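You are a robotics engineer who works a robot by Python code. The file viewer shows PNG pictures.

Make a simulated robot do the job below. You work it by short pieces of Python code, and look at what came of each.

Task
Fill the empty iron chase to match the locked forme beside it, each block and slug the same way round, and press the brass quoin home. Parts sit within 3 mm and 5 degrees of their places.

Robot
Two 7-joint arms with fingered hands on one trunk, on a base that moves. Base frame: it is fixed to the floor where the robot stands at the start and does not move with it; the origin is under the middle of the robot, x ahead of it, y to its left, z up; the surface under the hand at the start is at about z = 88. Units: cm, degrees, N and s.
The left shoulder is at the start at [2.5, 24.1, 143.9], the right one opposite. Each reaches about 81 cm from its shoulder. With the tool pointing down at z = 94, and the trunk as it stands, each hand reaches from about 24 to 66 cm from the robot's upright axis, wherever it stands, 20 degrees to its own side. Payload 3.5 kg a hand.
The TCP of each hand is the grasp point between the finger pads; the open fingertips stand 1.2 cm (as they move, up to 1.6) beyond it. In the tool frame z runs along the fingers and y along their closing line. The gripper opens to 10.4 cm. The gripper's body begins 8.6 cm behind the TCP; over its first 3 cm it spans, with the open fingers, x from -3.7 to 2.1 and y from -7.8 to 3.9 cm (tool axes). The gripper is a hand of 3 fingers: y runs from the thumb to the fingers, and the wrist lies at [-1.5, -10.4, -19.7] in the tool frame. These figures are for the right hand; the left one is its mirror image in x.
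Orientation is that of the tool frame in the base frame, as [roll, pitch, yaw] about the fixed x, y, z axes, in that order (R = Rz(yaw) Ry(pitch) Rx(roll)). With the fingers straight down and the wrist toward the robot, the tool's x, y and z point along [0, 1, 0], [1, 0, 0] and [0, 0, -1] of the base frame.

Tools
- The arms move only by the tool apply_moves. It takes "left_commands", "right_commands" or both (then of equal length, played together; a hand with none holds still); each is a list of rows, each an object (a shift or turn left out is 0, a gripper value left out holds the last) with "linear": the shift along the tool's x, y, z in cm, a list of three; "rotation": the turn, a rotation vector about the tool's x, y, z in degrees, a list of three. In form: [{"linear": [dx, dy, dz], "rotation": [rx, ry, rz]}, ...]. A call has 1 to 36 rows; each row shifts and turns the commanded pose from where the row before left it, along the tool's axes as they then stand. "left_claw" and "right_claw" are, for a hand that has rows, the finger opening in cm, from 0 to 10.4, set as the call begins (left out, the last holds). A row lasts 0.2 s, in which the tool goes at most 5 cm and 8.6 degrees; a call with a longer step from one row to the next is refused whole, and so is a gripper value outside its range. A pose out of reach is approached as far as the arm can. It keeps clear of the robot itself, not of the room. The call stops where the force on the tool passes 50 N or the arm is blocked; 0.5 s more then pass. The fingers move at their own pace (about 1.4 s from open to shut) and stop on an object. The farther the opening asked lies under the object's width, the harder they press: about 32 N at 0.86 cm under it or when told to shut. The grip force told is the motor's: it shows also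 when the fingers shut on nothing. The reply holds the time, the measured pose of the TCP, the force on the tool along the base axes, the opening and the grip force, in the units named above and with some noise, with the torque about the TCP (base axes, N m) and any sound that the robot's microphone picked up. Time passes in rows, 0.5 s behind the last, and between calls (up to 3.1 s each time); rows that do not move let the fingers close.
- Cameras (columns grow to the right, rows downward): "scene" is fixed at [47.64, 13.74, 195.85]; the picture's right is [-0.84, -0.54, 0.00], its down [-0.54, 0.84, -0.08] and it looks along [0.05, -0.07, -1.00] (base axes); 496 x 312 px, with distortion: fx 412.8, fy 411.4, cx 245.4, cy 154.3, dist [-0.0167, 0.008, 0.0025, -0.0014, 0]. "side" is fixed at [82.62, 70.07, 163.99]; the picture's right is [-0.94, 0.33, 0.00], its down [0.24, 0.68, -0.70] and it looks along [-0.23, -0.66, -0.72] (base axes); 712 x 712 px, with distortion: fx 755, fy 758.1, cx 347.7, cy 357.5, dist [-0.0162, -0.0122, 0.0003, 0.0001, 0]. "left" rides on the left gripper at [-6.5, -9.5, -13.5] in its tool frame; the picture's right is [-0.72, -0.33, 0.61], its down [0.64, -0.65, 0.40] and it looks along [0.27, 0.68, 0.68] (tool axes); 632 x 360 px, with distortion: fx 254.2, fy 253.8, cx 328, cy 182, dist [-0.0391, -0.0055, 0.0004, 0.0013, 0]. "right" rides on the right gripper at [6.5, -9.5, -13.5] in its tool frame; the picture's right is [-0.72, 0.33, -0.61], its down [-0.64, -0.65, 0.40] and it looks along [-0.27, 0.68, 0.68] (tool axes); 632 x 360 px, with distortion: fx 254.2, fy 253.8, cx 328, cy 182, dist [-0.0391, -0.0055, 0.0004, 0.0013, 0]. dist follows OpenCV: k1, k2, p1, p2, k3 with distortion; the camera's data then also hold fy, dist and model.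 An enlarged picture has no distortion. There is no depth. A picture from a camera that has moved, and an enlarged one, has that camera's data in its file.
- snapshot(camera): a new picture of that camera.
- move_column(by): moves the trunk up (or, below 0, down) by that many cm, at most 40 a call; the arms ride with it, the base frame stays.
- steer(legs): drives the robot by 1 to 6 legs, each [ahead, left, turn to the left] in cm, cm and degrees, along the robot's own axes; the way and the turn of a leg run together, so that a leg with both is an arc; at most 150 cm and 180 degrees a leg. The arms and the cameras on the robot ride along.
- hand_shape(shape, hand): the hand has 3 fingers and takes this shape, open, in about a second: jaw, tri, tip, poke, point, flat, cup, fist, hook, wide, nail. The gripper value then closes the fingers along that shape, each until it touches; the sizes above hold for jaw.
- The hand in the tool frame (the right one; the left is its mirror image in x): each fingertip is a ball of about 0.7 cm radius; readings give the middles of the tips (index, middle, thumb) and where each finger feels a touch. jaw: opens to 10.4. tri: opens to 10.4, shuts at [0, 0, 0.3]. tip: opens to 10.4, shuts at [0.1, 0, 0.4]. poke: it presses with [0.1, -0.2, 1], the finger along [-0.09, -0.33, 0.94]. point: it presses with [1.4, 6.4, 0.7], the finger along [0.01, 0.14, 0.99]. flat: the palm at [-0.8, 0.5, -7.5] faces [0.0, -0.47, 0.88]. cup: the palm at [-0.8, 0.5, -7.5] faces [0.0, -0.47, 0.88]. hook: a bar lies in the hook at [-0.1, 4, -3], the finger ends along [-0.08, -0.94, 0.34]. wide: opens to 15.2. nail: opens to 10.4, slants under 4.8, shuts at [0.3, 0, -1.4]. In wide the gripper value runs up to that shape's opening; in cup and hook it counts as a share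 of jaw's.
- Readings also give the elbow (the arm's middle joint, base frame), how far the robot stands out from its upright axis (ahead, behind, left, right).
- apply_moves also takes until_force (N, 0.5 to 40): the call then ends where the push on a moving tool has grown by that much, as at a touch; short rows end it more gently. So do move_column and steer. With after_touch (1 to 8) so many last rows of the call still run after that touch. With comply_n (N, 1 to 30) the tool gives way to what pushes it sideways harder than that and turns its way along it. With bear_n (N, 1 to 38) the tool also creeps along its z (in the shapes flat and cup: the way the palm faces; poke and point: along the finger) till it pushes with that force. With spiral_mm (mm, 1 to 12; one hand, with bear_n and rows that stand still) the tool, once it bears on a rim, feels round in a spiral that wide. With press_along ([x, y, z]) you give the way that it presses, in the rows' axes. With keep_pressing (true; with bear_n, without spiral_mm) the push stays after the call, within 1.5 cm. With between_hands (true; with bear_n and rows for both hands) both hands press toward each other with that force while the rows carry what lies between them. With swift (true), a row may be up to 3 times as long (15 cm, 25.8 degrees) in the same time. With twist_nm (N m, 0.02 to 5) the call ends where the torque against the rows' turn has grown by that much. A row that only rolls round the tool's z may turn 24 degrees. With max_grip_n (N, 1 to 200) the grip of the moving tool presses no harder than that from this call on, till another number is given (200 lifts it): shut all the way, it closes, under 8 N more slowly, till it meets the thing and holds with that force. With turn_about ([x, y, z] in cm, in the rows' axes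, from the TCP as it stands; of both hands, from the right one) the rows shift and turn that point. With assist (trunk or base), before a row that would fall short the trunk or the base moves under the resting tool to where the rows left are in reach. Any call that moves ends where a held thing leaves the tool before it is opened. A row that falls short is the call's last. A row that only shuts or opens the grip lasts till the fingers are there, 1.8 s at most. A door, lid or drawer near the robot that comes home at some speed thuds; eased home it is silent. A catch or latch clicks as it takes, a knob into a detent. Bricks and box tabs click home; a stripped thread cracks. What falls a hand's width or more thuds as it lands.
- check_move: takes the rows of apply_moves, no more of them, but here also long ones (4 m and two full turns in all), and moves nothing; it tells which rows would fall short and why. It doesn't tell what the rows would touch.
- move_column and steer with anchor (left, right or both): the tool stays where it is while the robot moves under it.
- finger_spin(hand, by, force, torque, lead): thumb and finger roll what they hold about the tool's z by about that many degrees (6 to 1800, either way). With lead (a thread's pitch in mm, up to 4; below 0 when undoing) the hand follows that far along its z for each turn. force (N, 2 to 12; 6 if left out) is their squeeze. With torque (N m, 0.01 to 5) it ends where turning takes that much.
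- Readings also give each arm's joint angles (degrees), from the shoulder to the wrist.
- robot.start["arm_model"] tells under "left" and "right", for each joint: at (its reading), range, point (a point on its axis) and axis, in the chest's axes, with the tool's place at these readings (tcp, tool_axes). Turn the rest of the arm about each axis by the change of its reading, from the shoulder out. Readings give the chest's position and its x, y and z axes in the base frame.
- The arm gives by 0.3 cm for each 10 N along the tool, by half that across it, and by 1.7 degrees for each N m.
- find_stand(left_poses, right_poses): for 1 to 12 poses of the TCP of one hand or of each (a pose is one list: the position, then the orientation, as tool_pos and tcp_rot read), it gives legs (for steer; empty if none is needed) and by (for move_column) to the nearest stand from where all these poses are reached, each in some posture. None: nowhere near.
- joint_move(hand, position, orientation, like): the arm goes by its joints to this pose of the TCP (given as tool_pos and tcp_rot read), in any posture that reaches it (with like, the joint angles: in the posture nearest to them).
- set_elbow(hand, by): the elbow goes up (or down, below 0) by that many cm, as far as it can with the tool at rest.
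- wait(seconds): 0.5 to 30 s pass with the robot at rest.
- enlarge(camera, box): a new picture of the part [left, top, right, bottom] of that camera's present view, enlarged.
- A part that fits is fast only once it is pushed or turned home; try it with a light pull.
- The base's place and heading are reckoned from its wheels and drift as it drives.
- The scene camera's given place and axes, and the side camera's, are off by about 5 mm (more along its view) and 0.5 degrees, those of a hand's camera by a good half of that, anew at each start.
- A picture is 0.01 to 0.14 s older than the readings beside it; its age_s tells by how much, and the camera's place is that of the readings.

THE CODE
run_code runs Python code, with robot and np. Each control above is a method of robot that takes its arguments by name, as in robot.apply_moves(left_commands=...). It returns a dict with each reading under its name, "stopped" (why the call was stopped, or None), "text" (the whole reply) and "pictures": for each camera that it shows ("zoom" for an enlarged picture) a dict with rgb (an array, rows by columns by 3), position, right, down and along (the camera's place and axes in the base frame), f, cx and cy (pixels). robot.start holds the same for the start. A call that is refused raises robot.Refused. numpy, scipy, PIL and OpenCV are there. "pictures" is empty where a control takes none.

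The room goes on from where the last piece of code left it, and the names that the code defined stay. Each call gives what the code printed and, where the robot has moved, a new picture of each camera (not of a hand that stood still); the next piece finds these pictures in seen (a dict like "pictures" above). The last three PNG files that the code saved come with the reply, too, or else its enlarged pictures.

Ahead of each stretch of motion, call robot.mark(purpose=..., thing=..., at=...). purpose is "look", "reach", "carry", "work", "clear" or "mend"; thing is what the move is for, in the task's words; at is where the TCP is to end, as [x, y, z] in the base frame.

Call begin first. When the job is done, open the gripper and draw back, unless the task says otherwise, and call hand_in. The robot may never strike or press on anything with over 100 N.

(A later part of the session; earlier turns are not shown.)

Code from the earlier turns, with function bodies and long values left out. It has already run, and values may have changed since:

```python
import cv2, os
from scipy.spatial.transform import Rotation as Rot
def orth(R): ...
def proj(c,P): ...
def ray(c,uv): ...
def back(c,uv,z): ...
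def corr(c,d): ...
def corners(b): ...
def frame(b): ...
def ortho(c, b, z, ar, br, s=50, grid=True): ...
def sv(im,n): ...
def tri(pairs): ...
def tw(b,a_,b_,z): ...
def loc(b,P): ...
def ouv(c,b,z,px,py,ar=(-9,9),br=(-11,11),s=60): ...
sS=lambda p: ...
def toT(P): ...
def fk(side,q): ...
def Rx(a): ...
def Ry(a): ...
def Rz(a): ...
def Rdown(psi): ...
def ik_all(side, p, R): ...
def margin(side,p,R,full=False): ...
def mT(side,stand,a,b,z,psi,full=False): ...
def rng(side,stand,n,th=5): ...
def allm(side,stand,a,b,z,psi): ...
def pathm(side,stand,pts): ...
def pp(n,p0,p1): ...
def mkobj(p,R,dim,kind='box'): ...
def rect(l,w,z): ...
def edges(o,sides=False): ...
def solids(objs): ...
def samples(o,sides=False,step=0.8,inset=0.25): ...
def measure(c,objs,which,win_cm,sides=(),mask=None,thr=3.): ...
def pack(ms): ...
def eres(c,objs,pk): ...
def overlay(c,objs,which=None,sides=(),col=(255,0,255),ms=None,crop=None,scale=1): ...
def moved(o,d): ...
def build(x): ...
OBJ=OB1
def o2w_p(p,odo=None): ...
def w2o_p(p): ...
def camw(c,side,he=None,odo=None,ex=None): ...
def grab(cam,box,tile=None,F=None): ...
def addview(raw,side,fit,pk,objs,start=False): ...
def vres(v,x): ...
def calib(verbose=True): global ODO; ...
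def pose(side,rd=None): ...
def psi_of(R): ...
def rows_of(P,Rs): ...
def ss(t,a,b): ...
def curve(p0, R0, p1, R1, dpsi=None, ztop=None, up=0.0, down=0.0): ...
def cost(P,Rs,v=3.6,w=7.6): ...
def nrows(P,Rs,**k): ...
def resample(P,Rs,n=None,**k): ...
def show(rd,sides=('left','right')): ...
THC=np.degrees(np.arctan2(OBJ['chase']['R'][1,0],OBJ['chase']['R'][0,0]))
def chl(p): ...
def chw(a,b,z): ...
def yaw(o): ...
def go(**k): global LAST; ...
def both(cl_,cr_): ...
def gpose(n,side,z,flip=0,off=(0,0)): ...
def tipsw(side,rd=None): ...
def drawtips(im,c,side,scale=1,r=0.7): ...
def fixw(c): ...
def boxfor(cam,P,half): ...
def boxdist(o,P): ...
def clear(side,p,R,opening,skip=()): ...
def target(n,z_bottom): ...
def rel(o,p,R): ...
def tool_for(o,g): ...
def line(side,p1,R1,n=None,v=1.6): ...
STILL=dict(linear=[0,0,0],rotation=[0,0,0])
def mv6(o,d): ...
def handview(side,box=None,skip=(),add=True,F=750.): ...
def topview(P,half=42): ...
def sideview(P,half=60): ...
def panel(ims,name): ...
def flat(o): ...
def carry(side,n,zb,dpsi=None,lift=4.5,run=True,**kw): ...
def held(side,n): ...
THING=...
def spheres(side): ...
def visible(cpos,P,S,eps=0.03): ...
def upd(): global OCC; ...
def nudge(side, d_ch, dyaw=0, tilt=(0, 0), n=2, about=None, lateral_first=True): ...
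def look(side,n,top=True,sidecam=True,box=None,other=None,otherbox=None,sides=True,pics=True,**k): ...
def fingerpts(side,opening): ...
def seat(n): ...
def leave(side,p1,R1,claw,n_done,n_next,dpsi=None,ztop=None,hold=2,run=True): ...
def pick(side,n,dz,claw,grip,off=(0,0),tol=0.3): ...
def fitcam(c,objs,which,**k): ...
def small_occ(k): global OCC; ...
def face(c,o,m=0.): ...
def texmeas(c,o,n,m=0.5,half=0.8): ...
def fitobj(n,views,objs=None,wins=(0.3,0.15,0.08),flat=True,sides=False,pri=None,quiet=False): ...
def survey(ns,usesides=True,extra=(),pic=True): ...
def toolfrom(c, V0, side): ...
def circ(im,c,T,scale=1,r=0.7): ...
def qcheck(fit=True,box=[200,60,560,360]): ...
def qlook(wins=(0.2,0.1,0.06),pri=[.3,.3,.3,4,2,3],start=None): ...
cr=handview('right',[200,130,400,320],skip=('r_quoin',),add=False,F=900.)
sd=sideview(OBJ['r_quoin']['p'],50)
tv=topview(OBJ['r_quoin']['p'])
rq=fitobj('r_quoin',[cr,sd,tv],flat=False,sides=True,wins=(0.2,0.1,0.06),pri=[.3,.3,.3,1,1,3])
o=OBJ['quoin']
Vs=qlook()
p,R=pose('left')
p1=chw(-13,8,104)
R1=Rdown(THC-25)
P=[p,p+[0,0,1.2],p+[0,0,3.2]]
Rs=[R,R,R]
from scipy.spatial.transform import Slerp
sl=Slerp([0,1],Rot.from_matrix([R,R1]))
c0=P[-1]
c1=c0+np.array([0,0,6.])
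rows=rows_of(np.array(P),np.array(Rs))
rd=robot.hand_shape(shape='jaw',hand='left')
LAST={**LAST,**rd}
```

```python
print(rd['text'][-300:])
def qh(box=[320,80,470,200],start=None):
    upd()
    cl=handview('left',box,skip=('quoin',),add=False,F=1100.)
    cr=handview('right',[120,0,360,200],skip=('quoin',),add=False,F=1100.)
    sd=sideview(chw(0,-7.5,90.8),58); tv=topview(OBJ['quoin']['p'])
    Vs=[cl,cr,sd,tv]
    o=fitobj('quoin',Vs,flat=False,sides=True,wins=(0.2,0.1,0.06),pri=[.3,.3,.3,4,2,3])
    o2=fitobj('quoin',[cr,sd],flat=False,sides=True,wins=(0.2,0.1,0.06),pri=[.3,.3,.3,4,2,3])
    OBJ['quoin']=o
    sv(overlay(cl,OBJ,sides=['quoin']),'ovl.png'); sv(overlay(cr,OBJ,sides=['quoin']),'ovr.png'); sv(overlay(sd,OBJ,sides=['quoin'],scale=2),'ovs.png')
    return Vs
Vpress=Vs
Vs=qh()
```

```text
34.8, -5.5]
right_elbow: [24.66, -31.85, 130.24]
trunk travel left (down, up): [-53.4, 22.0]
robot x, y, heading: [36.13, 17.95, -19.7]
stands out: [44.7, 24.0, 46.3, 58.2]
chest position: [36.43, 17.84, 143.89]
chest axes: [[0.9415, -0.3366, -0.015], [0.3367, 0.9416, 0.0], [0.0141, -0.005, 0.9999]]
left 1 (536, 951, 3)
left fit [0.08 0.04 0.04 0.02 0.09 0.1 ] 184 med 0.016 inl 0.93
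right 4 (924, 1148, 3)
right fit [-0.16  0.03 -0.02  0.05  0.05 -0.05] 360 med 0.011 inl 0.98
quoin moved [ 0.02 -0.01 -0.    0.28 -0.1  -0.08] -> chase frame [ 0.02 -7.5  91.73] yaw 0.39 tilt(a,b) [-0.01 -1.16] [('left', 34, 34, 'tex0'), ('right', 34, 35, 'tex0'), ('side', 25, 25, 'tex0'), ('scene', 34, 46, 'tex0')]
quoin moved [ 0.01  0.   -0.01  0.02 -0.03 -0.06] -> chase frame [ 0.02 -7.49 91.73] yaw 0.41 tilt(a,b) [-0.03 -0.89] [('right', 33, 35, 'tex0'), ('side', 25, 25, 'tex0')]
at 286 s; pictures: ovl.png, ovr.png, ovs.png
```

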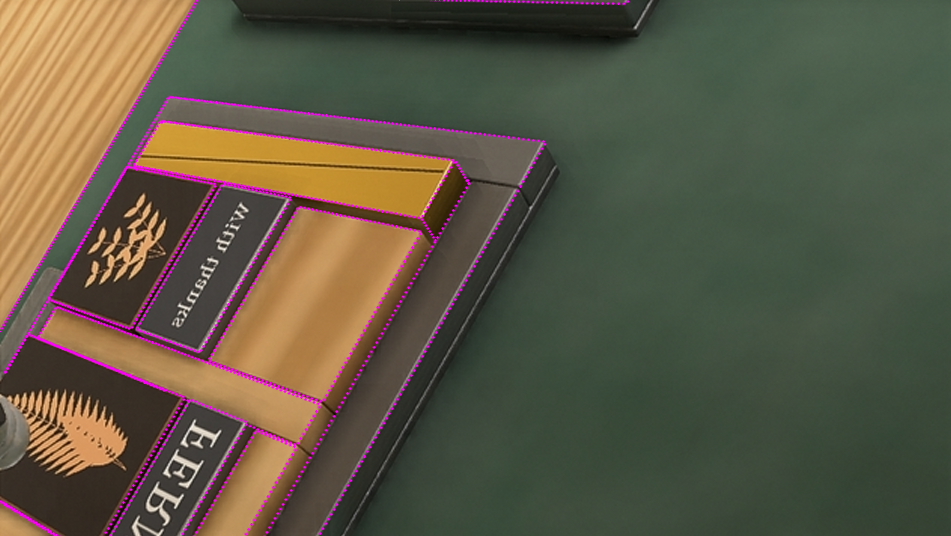

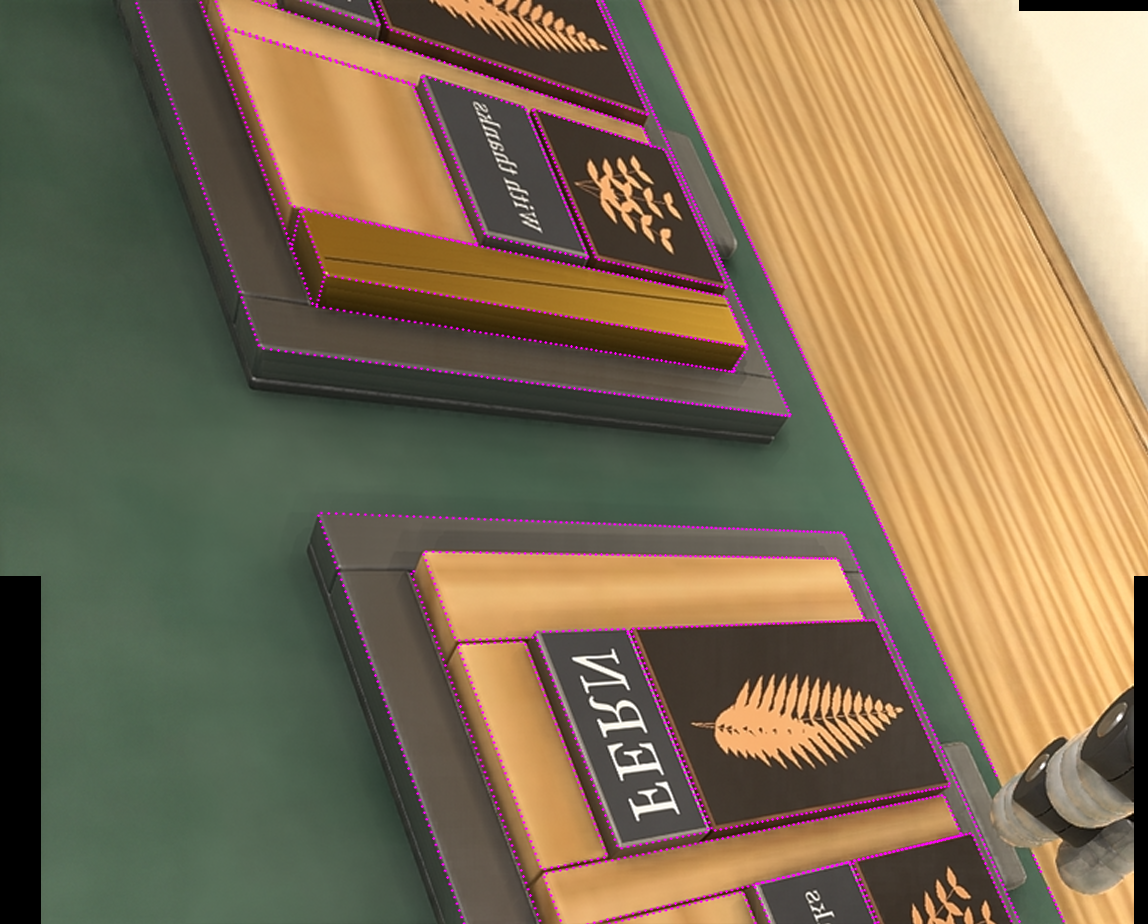

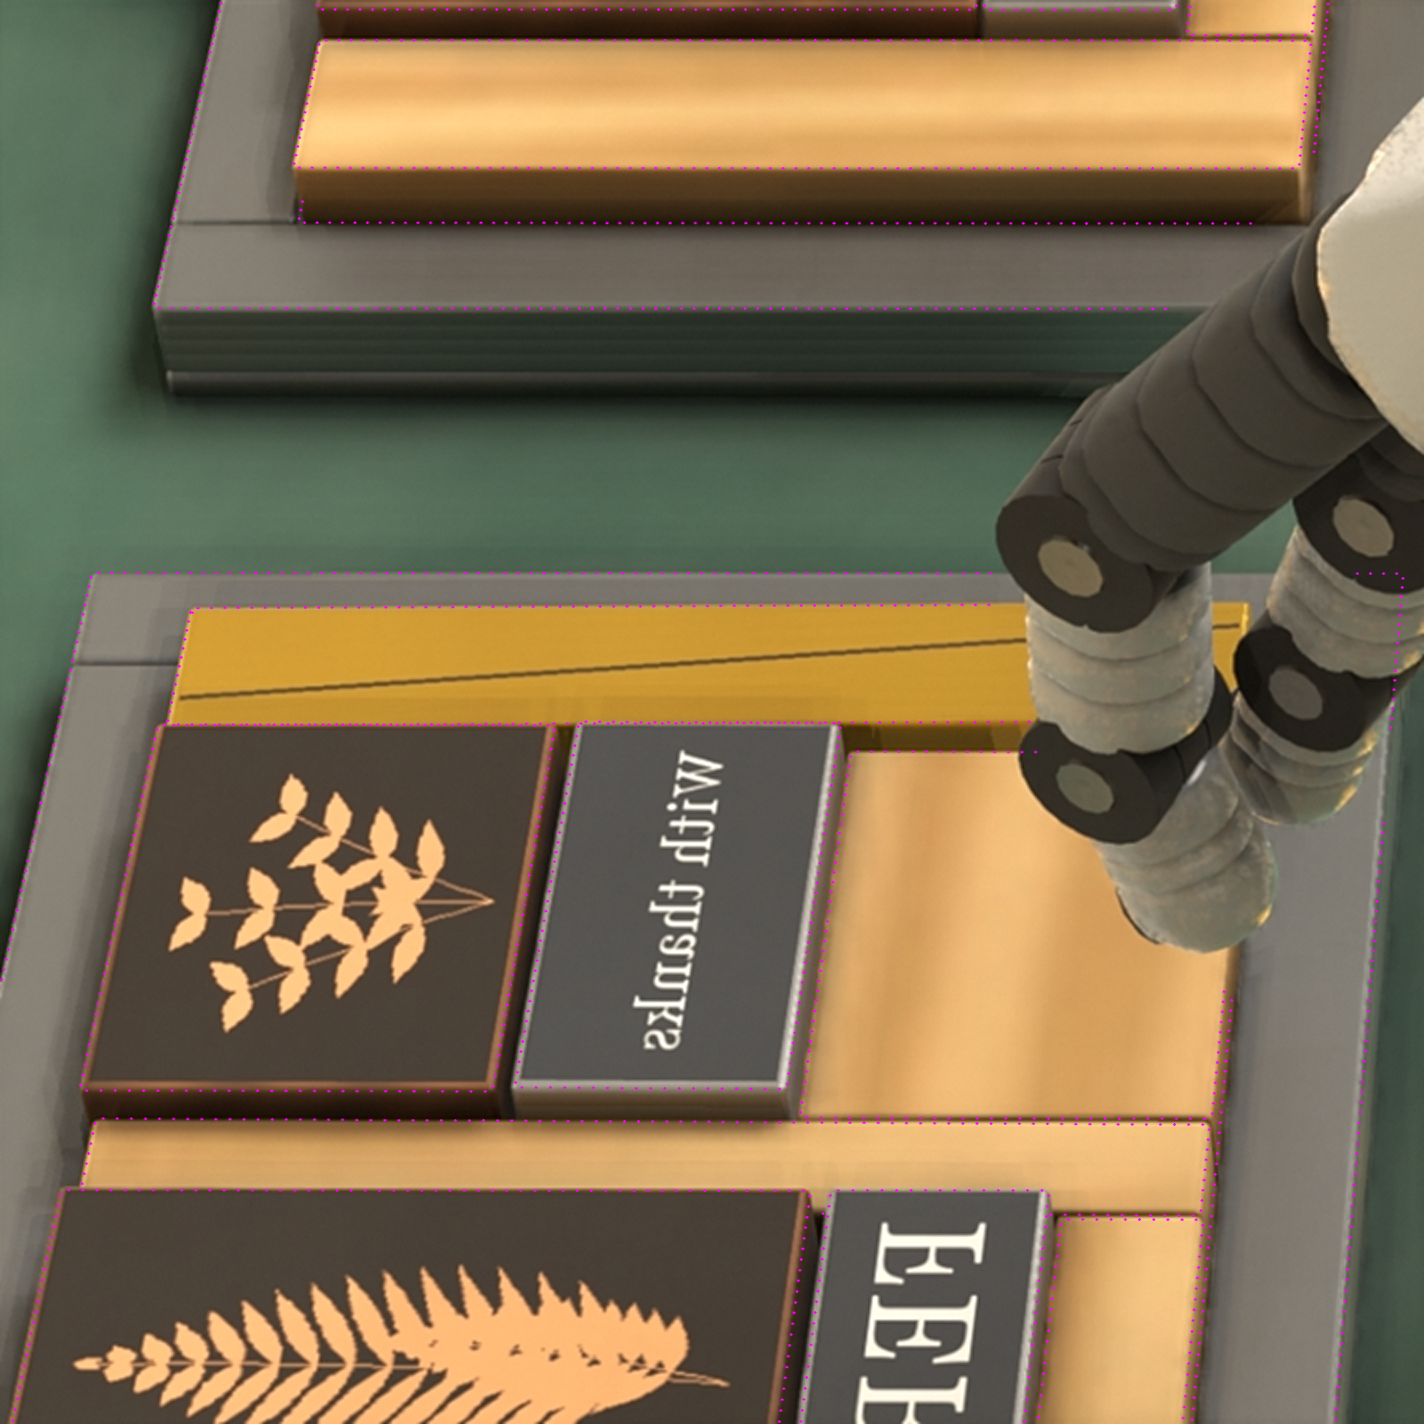

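```python
a=Vpress[2]; b=Vs[2]; print(a['img'].shape,b['img'].shape,a['cx'],b['cx'],a['cy'],b['cy'],a['f'],b['f'])
def lineoff(c,P0,P1,half=6):
    im=c['img'].astype(np.float32).sum(2); out=[]
    for t in np.linspace(0,1,40):
        u=proj(c,P0+(P1-P0)*t)[0]; s=np.arange(-half,half+.01,.25)
        pr=cv2.remap(im,np.full((len(s),1),u[0],np.float32),(u[1]+s).astype(np.float32)[:,None],cv2.INTER_CUBIC)[:,0]
        w=np.clip(np.median(pr)-pr-20,0,None); out.append((s*w).sum()/max(w.sum(),1e-6))
    return np.mean(out),np.std(out)
o=OBJ['quoin']; L=lambda x:o['p']+o['R']@np.array([x,x*0.55/5.9,0])
for x0,x1 in((5.3,2),(-1.6,-3.2)):
    print(x0,x1,lineoff(a,L(x0),L(x1)),lineoff(b,L(x0),L(x1)))
def reg(a,b,P,h=40):
    ua=proj(a,P)[0]; ub=proj(b,P)[0]
    A=cv2.getRectSubPix(a['img'].astype(np.float32).mean(2),(2*h,2*h),tuple(ua.astype(float))); B=cv2.getRectSubPix(b['img'].astype(np.float32).mean(2),(2*h,2*h),tuple(ub.astype(float)))
    W=np.eye(2,3,dtype=np.float32); cv2.findTransformECC(A,B,W,cv2.MOTION_TRANSLATION); return W[:,2]
for n in('sprig','thanks'): print(n,reg(a,b,OBJ[n]['p']))
print('px per cm in z',proj(b,o['p'])-proj(b,o['p']+[0,0,1]))
ns=['wide','fern','fslug','short','reglet','sprig','thanks','square']
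VV=survey(ns,extra=Vs[:2])
```

```text
(712, 712, 3) (712, 712, 3) 1035.1 1035.1 408.2 408.2 4628.0 4628.0
5.3 2 (np.float64(-1.2897580741321477), np.float64(0.16740245673327528)) (np.float64(-1.1853662533164635), np.float64(0.12973369963118617))
-1.6 -3.2 (np.float64(-1.7428294643264457), np.float64(0.11806305381461397)) (np.float64(-1.3447174257761298), np.float64(0.11428767502471131))
sprig [0.31 0.01]
thanks [0.44 0.06]
px per cm in z [[ 4.94 32.07]]
wide moved [ 0.   -0.01  0.   -0.   -0.    0.1 ] -> chase frame [-0.02  7.29 91.54] yaw -0.11 tilt(a,b) [-0.  0.] [('scene', 21, 22, 'tex0'), ('left', 2, 2, 'tex0'), ('right', 0, 0, 'tex0'), ('side', 32, 32, 'tex0')]
fern moved [ 0.   -0.01  0.06  0.    0.    0.12] -> chase frame [ 2.04  3.34 92.  ] yaw 0.12 tilt(a,b) [ 0. -0.] [('scene', 108, 128, 'tex98'), ('left', 95, 107, 'tex90'), ('right', 39, 62, 'tex48'), ('side', 126, 128, 'tex98')]
fslug moved [-0.01 -0.01  0.07  0.   -0.   -0.11] -> chase frame [-3.29  3.33 92.01] yaw -0.02 tilt(a,b) [-0. -0.] [('scene', 31, 39, 'tex28'), ('left', 29, 31, 'tex20'), ('right', 0, 1, 'tex0'), ('side', 40, 44, 'tex28')]
short moved [ 0.   -0.02  0.   -0.   -0.    0.07] -> chase frame [-5.26  3.37 91.54] yaw -0.19 tilt(a,b) [-0.  0.] [('scene', 5, 8, 'tex0'), ('left', 6, 6, 'tex0'), ('right', 0, 0, 'tex0'), ('side', 14, 14, 'tex0')]
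reglet moved [-0.   -0.01  0.    0.    0.    0.08] -> chase frame [-0.05 -0.11 91.54] yaw -0.26 tilt(a,b) [0. 0.] [('scene', 19, 30, 'tex0'), ('left', 25, 25, 'tex0'), ('right', 18, 18, 'tex0'), ('side', 18, 18, 'tex0')]
sprig moved [ 0.01  0.    0.06 -0.    0.    0.03] -> chase frame [ 3.82 -3.57 92.  ] yaw -0.05 tilt(a,b) [0. 0.] [('scene', 60, 77, 'tex58'), ('left', 64, 80, 'tex58'), ('right', 73, 80, 'tex58'), ('side', 80, 80, 'tex58')]
thanks moved [ 0.02  0.01  0.07  0.   -0.    0.34] -> chase frame [-0.07 -3.6  92.01] yaw -0.04 tilt(a,b) [ 0. -0.] [('scene', 57, 60, 'tex42'), ('left', 56, 60, 'tex42'), ('right', 56, 60, 'tex42'), ('side', 54, 60, 'tex42')]
square moved [ 0.03  0.03  0.   -0.   -0.    0.11] -> chase frame [-3.81 -3.52 91.54] yaw 0.00 tilt(a,b) [-0. -0.] [('scene', 22, 22, 'tex0'), ('left', 22, 22, 'tex0'), ('right', 22, 22, 'tex0'), ('side', 15, 15, 'tex0')]
at 288 s; pictures: none, as the robot has not moved
```

```python
p,R=pose('left'); A=OBJ['chase']['R']
p1=chw(0.0,-7.9,91.6); R1=Rot.from_rotvec(np.radians(-0.9)*A[:,1]).as_matrix()@Rdown(THC-1.4)
sl=Slerp([0,1],Rot.from_matrix([R,R1]))
e=p1+np.array([0,0,2.5]); c1=e+np.array([0,0,6.5]); P=[p];Rs=[R]
for t in np.linspace(0,1,10)[1:]:
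    P.append((1-t)**2*p+2*t*(1-t)*c1+t*t*e); Rs.append(sl(min(1,t*1.15)).as_matrix())
for z in(1.4,0.6,0.2,0): P.append(p1+[0,0,z]); Rs.append(R1)
rows=rows_of(np.array(P),np.array(Rs))
print(max(np.linalg.norm(r['linear']) for r in rows),max(np.linalg.norm(r['rotation']) for r in rows))
print(robot.check_move(left_commands=rows)['text'].split('\n')[0])
robot.mark(purpose='reach',thing=THING['quoin'],at=[float(v) for v in w2o_p(p1)])
rd=robot.hand_shape(shape='wide',hand='left'); LAST={**LAST,**rd}
rd=go(left_commands=rows,left_claw=13.4)
def tipcheck():
    upd()
    V0=grab('left',[240,100,520,360],(210,120),750.)
    cl,pk=fitcam(camw(V0,'left'),OBJ,list(OBJ),wins=(0.25,0.15,0.1),pri=(.3,.3,.3,.4,.4,.4))
    pt,Rt=toolfrom(cl,V0,'left'); o=OBJ['quoin']; o=mkobj(o['p'],flat(o)['R'],o['dim'])
    tp=pt+np.array(LAST['left_fingertips'])@Rt.T
    print('tips cam',(tp-o['p'])@o['R']); print('tips read',(tipsw('left')-o['p'])@o['R'])
    cr=handview('right',[120,0,360,120],add=False,F=1100.); sd=sideview(chw(0,-7.5,91.5),66)
    sv(circ(overlay(cl,OBJ),cl,tp),'ovl.png'); sv(circ(overlay(cr,OBJ),cr,tp),'ovr.png'); sv(circ(overlay(sd,OBJ,scale=2),sd,tp,scale=2),'ovs.png')
tipcheck()
```

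```text
4.323902888594978 3.0013373885653043
every row is in reach
t 294.5 stopped: None
left chase-frame [-0.21 -7.8  91.52] psi -1.7 tilt [ 0.76 -0.52] F [1.0, 0.9, -0.1] T [-0.02, 0.01, -0.01] open 13.4 grip 0.1 
   tips [[-0.57, 7.31, -0.7], [1.08, 7.41, -0.68], [0.17, -7.4, -0.76]] q [39.7, -7.6, -85.8, 58.6, 0.6, -65.0, 84.2]
  > left joints allow a turn about the tool's z of: [60.0, -10.0]
left 6 (802, 884, 3)
left fit [ 0.06 -0.14 -0.03  0.27 -0.01 -0.24] 160 med 0.011 inl 0.94
tips cam [[ 7.02 -1.22  0.6 ]
 [ 7.18  0.43  0.58]
 [-7.65  0.06  0.5 ]]
tips read [[ 7.03 -1.14  0.61]
 [ 7.19  0.51  0.58]
 [-7.64  0.14  0.43]]
right 2 (574, 1148, 3)
right fit [-0.13  0.03 -0.05  0.09  0.09 -0.06] 189 med 0.009 inl 0.99
at 299 s; pictures: scene, left, side, ovl.png, ovr.png, ovs.png
```

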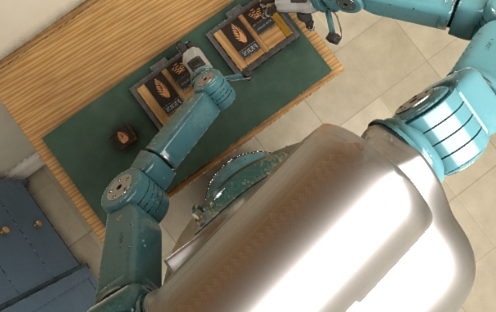

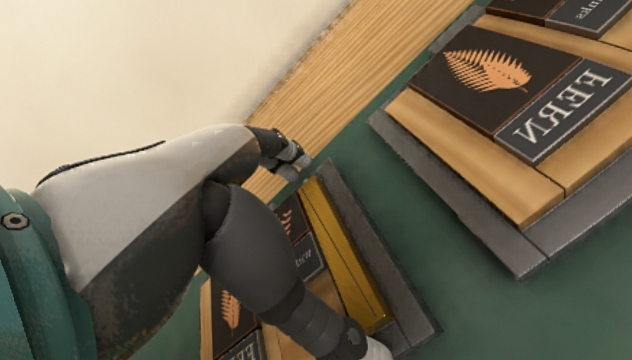

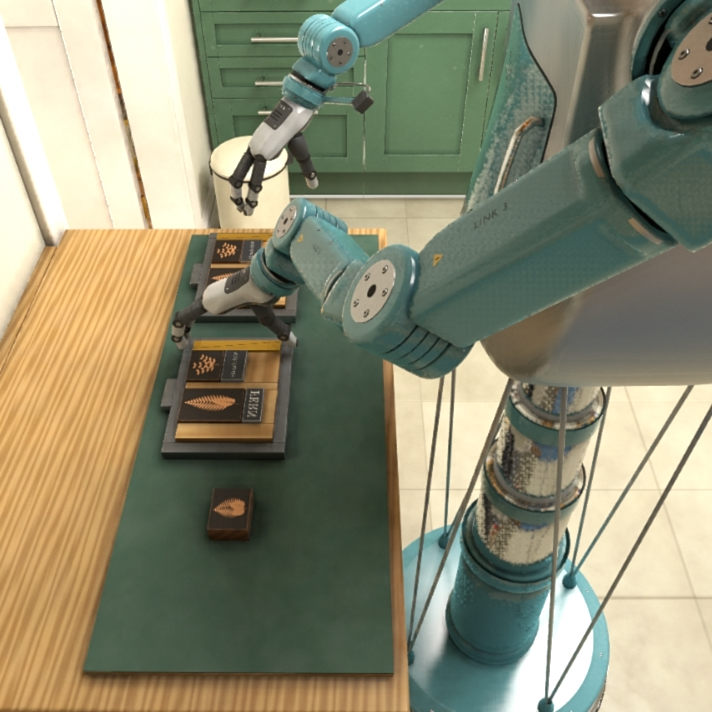

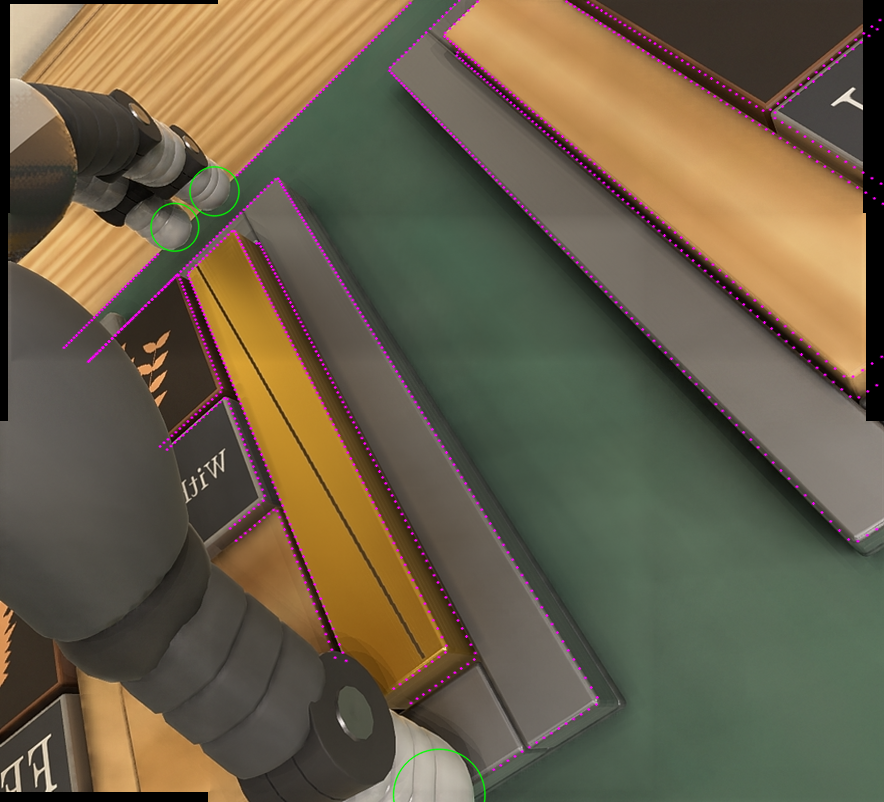

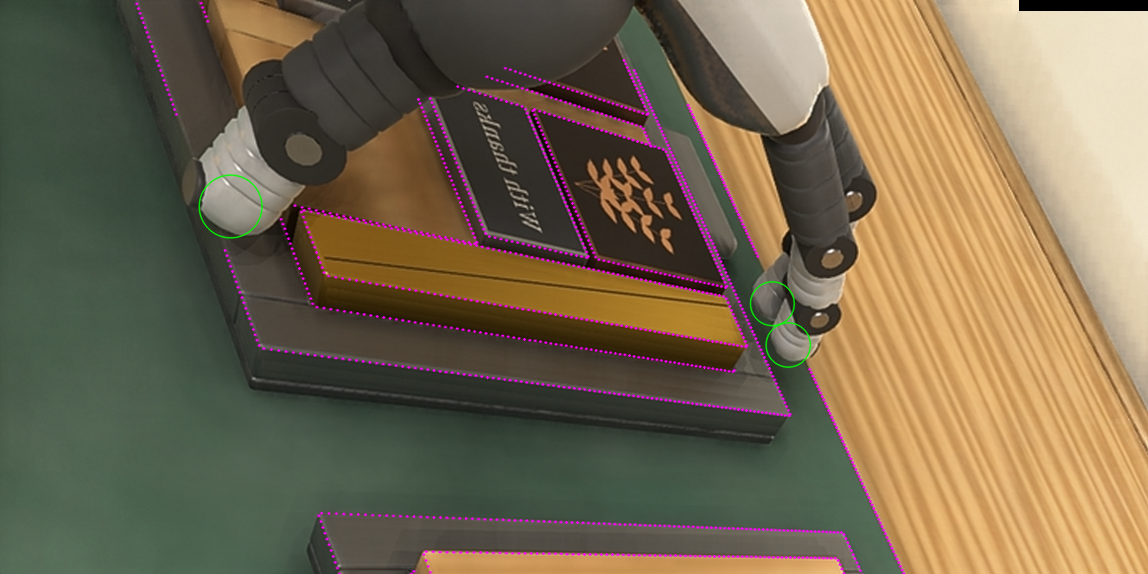

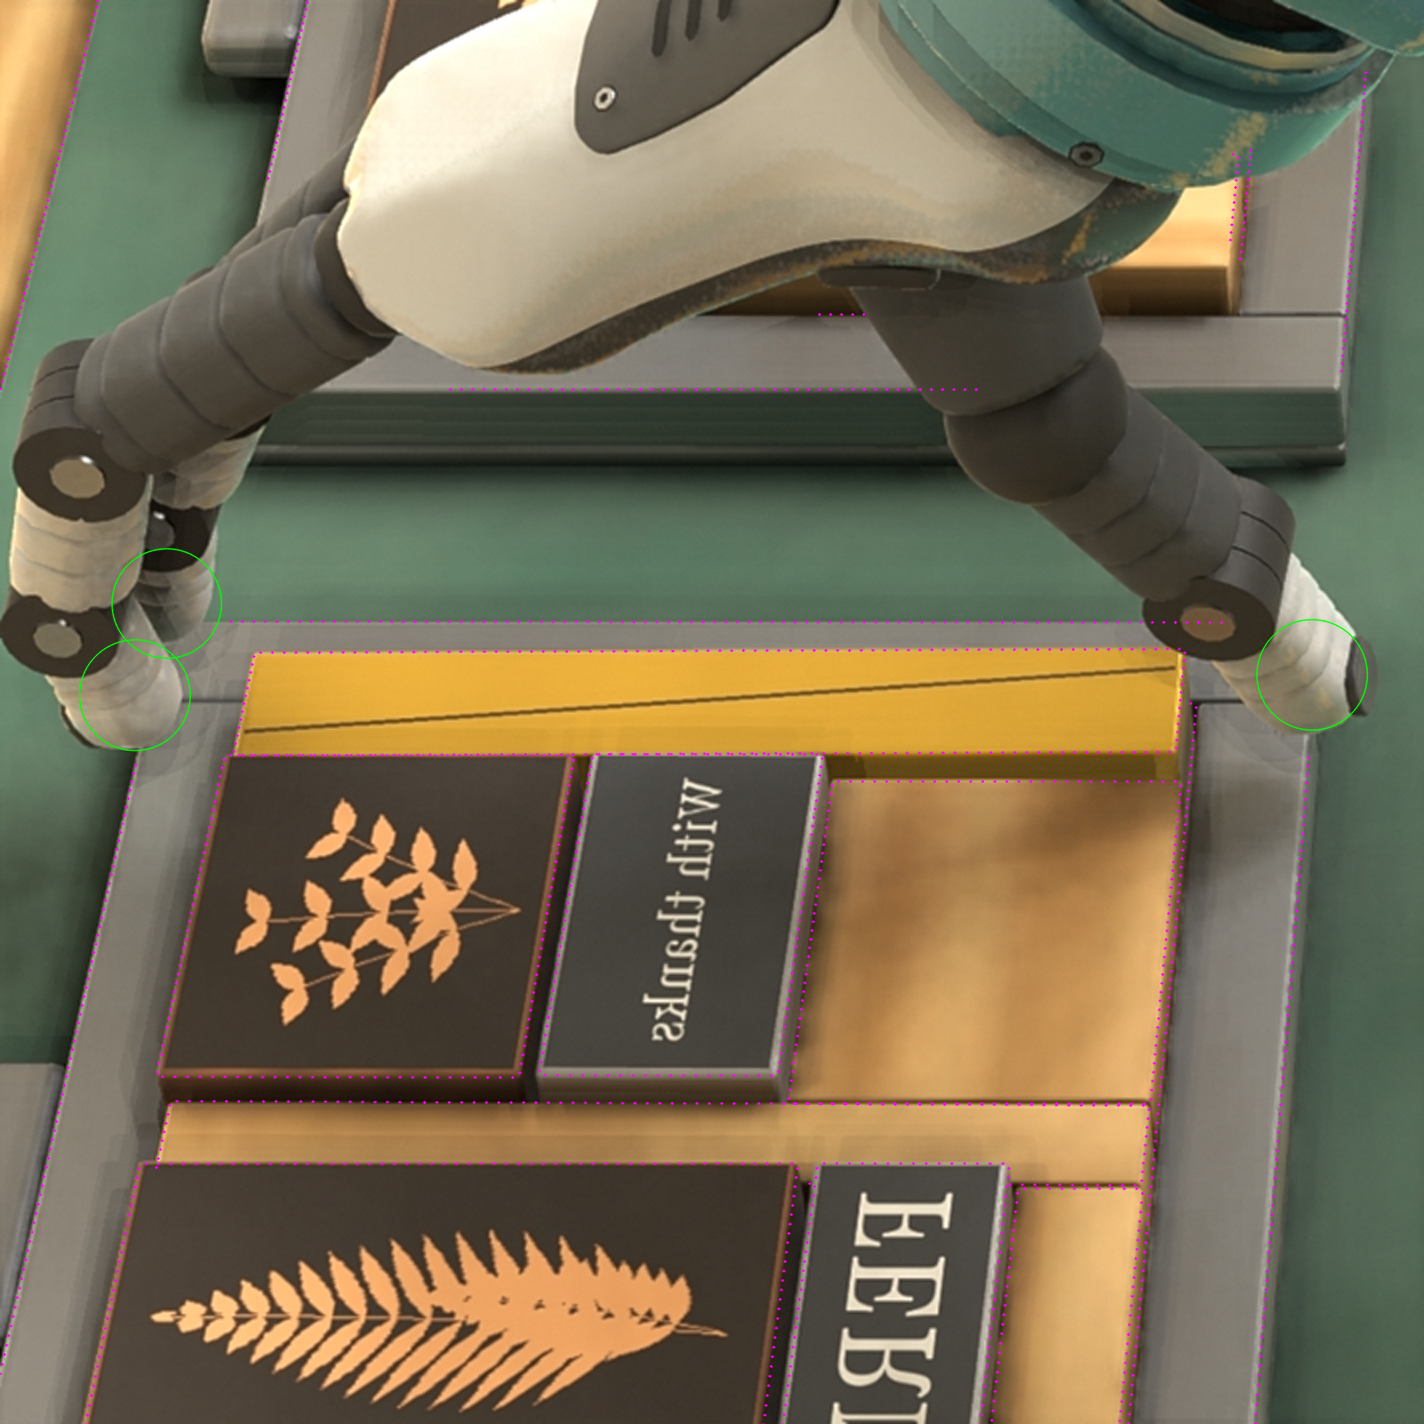

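```python
go(left_commands=nudge('left',[0.15,0.0,-0.17],n=1,lateral_first=False))
rd=go(left_commands=[STILL]*3,left_claw=0,max_grip_n=14)
tipcheck()
S0=sideview(chw(0,-7.5,90.8),58)
```

```text
t 301.3 stopped: None
left chase-frame [-0.13 -7.94 91.43] psi -1.7 tilt [ 0.72 -0.61] F [-0.5, 0.1, -0.3] T [-0.04, 0.01, -0.02] open 13.4 grip 0.0 
   tips [[-0.57, 7.31, -0.7], [1.08, 7.41, -0.68], [0.17, -7.4, -0.76]] q [39.7, -7.9, -85.8, 57.8, 0.5, -64.5, 84.2]
  > left joints allow a turn about the tool's z of: [60.0, -10.0]
t 303.7 stopped: None
left chase-frame [-0.14 -8.02 91.65] psi -1.9 tilt [ 0.7  -0.39] F [-1.3, 0.5, 5.5] T [0.04, 0.1, -0.14] open 10.62 grip 13.7 
   tips [[-0.64, 5.34, 0.5], [1.23, 6.39, 0.27], [0.05, -6.34, 0.05]] q [39.8, -7.8, -85.7, 58.3, 0.8, -64.7, 83.9]
  > left_mean force: [-0.1, 0.05, 1.63]
  > left_touch: [[-0.14, 5.24, 0.3], [1.29, 6.12, 0.15], [-0.02, -5.85, 0.02]]
  > right_mean force: [0.01, 0.08, -0.01]
  > left joints allow a turn about the tool's z of: [60.0, -10.0]
  > heard: snap
left 6 (802, 884, 3)
left fit [ 0.02 -0.01  0.11  0.17  0.1  -0.25] 143 med 0.027 inl 0.82
tips cam [[ 5.21 -1.31 -0.59]
 [ 6.33  0.52 -0.34]
 [-6.44 -0.15 -0.27]]
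tips read [[ 5.15 -1.38 -0.5 ]
 [ 6.28  0.45 -0.26]
 [-6.49 -0.21 -0.22]]
right 2 (574, 1148, 3)
right fit [-0.07 -0.07 -0.    0.04  0.01 -0.07] 176 med 0.015 inl 0.95
at 309 s; pictures: scene, left, side, ovl.png, ovr.png, ovs.png
```

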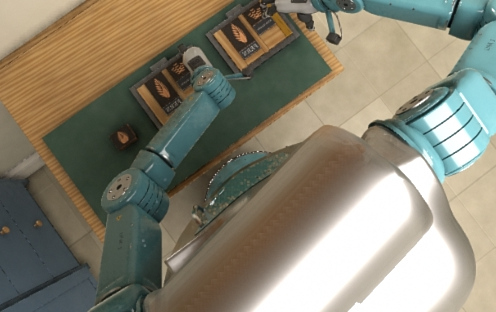

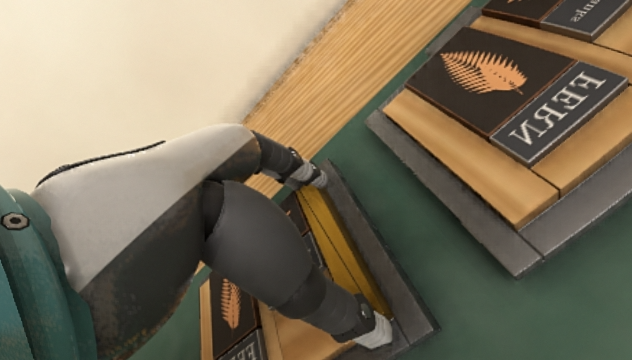

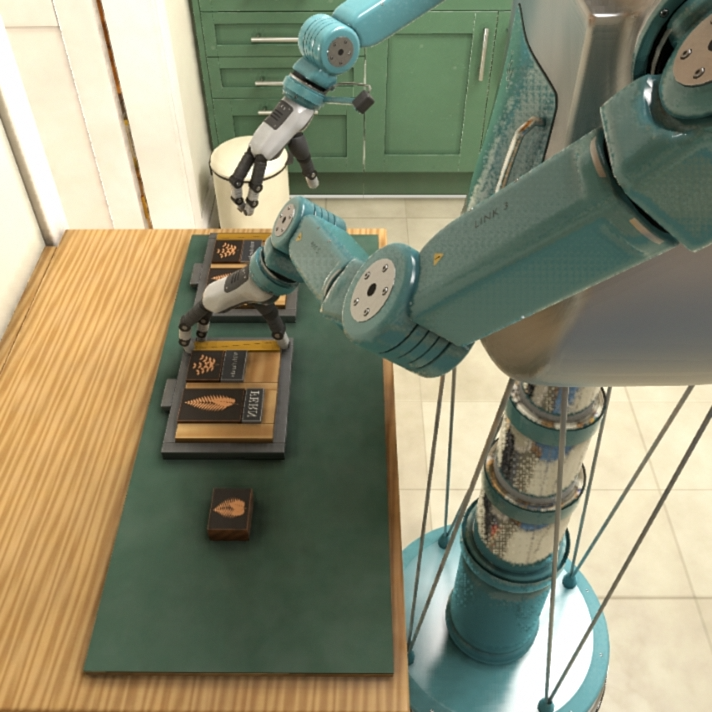

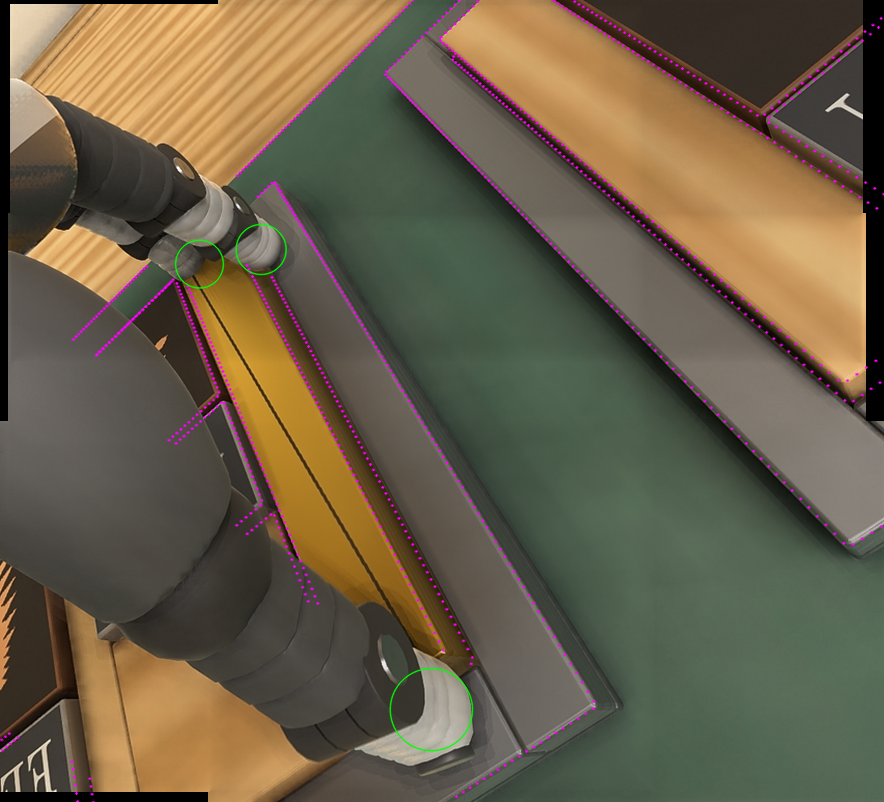

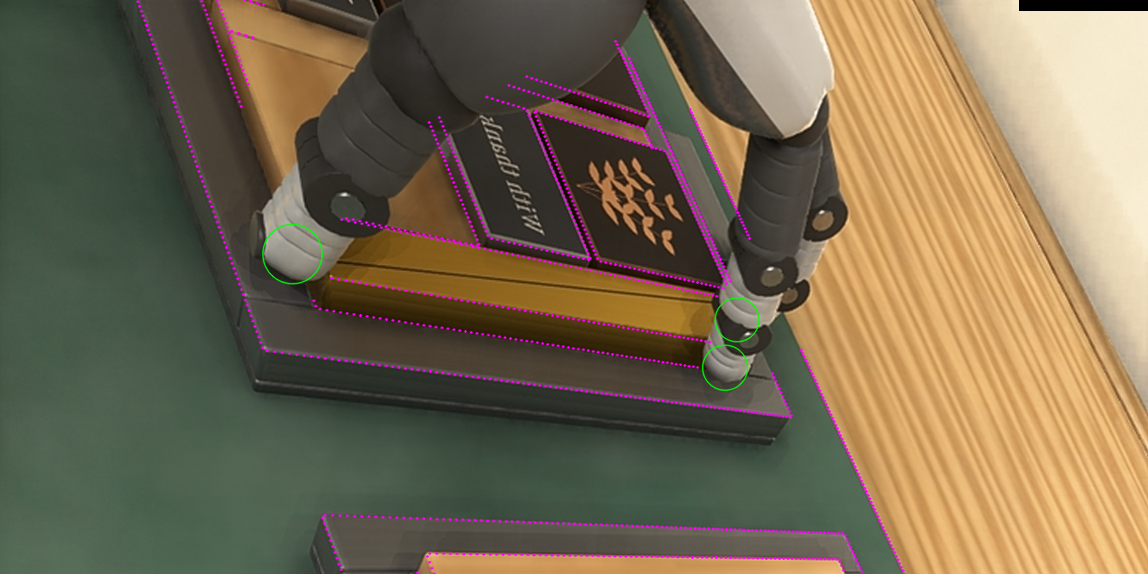

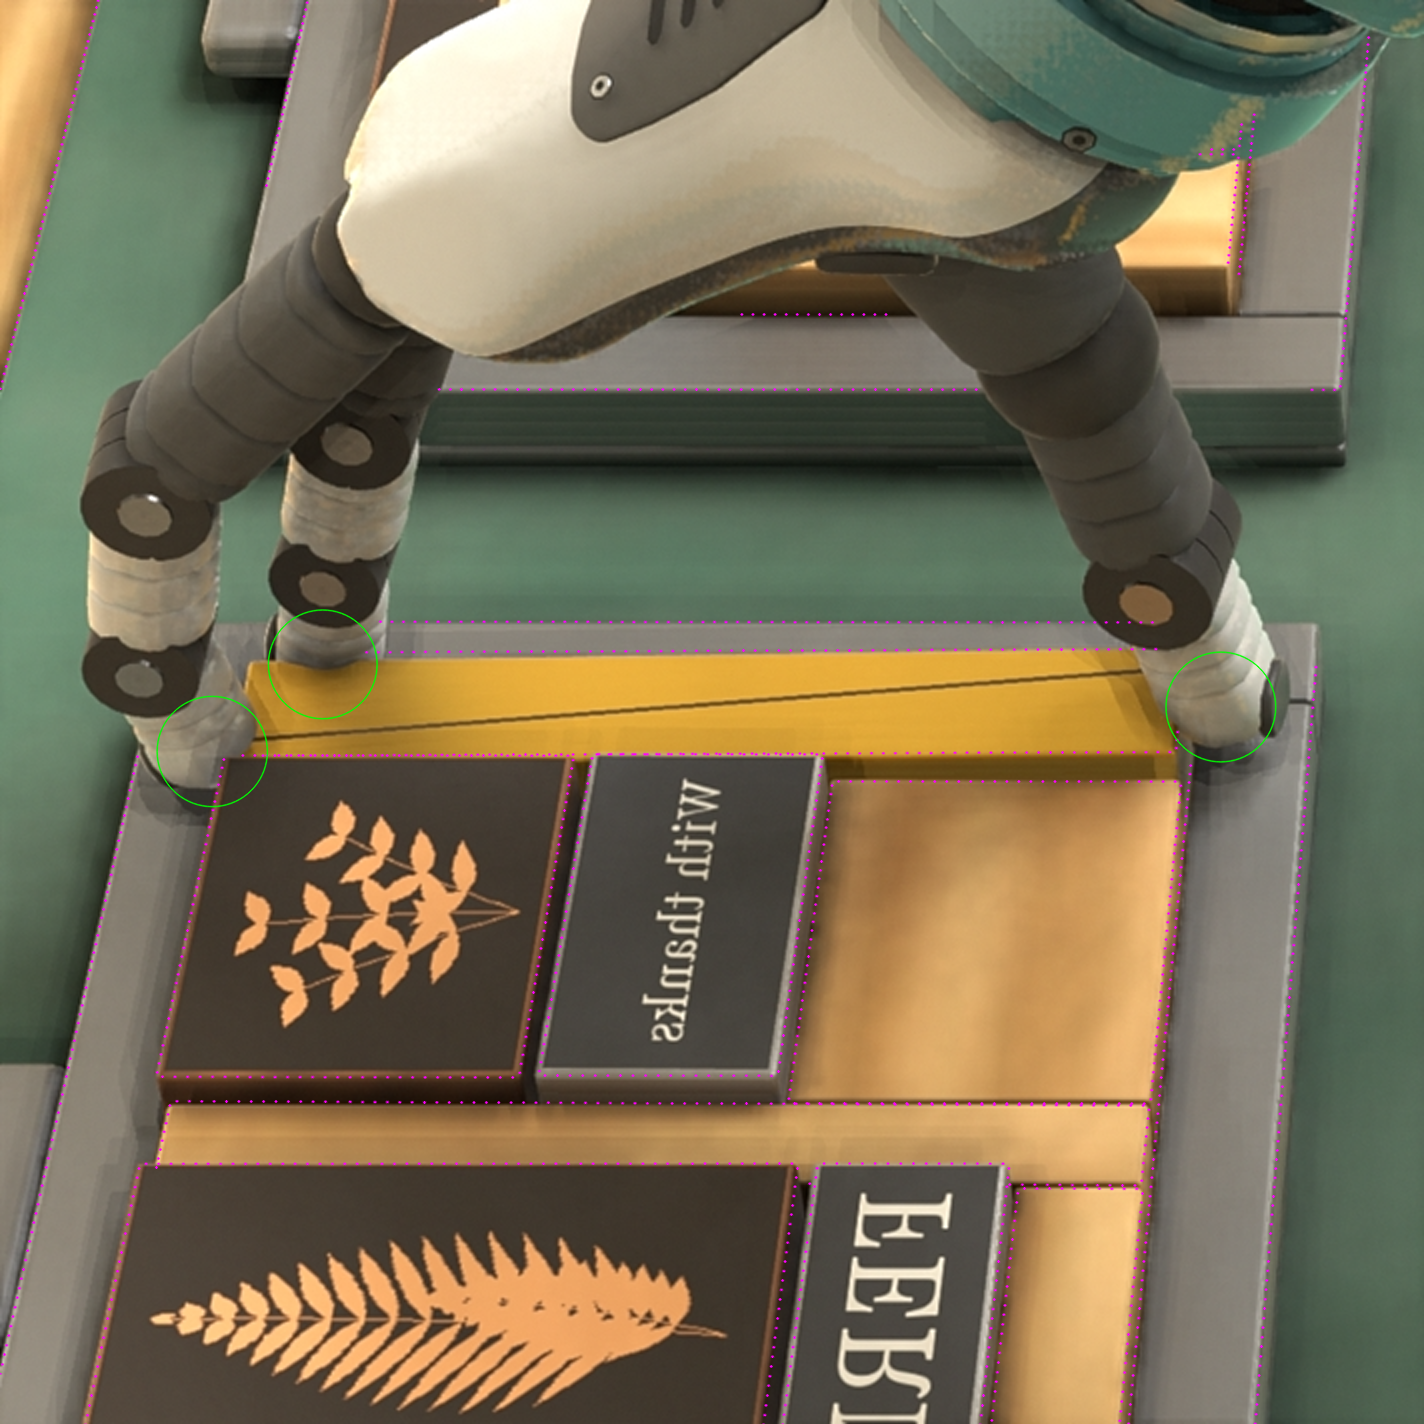

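```python
p,R=pose('left')
robot.mark(purpose='work',thing=THING['quoin'],at=[float(v) for v in w2o_p(p+np.array([0,0,0.1]))])
UP=lambda d:{'linear':[0,0,-d],'rotation':[0,0,0]}
for k in range(3):
    rd=go(left_commands=[UP(0.04)]*3+[STILL]*3)
    fz=rd.get('left_mean force',rd['left_contact_force'])[2]
    if 'heard' in rd['text'] or fz<-3.5: break
S1=sideview(chw(0,-7.5,90.8),58)
for x0,x1 in((4.3,2),(-1.6,-3.2)):
    print(x0,x1,lineoff(S0,L(x0)+OBJ['chase']['R'][:,1]*0.05,L(x1)+OBJ['chase']['R'][:,1]*0.05,9),lineoff(S1,L(x0)+OBJ['chase']['R'][:,1]*0.05,L(x1)+OBJ['chase']['R'][:,1]*0.05,9))
panel([S0['img'],S1['img']],'z.png')
```

```text
t 310.9 stopped: None
left chase-frame [-0.25 -7.91 91.76] psi -2.0 tilt [ 0.43 -0.28] F [-3.0, 0.9, 3.8] T [0.15, 0.31, -0.1] open 9.65 grip 13.6 
   tips [[-0.77, 5.41, 0.41], [1.04, 6.62, 0.32], [-0.15, -6.17, 0.17]] q [39.9, -7.6, -85.5, 58.9, 1.4, -65.0, 83.4]
  > left_mean force: [-3.01, 1.62, 3.76]
  > left_touch: [[-0.26, 5.27, 0.29], [1.08, 6.18, 0.38], [-0.03, -5.77, 0.16]]
  > right_mean force: [0.08, 0.14, -0.12]
  > left joints allow a turn about the tool's z of: [60.0, -10.0]
t 312.4 stopped: None
left chase-frame [-0.25 -7.89 91.78] psi -2.0 tilt [ 0.43 -0.28] F [-2.7, 1.2, 1.6] T [0.08, 0.33, -0.1] open 9.64 grip 14.3 
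   tips [[-0.77, 5.41, 0.41], [1.04, 6.62, 0.32], [-0.08, -6.06, 0.11]] q [39.9, -7.5, -85.5, 59.1, 1.4, -65.2, 83.3]
  > left_mean force: [-2.12, 0.87, 1.07]
  > left_touch: [[-0.26, 5.27, 0.47], [1.1, 6.24, 0.31], [-0.12, -5.69, 0.28]]
  > right_mean force: [0.03, -0.23, 0.15]
  > left joints allow a turn about the tool's z of: [60.0, -10.0]
t 313.8 stopped: None
left chase-frame [-0.26 -7.93 91.87] psi -2.0 tilt [ 0.52 -0.32] F [-3.6, 1.1, -1.4] T [0.08, 0.23, -0.12] open 9.69 grip 14.0 
   tips [[-0.77, 5.41, 0.41], [1.04, 6.62, 0.32], [-0.08, -6.06, 0.11]] q [39.9, -7.4, -85.5, 59.4, 1.3, -65.4, 83.4]
  > left_mean force: [-2.46, 0.19, -0.97]
  > left_touch: [[-0.19, 5.22, 0.39], [1.08, 6.18, 0.29], [-0.09, -5.66, 0.32]]
  > right_mean force: [-0.18, -0.09, -0.01]
  > left joints allow a turn about the tool's z of: [60.0, -10.0]
  > heard: pop
4.3 2 (np.float64(1.6017266284370018), np.float64(0.6240867989359633)) (np.float64(0.15724975381630962), np.float64(0.4907243306955865))
-1.6 -3.2 (np.float64(-1.327990117576833), np.float64(0.2333725004848825)) (np.float64(-1.6052871012015912), np.float64(0.16539279379484909))
at 314 s; pictures: scene, side, z.png
```

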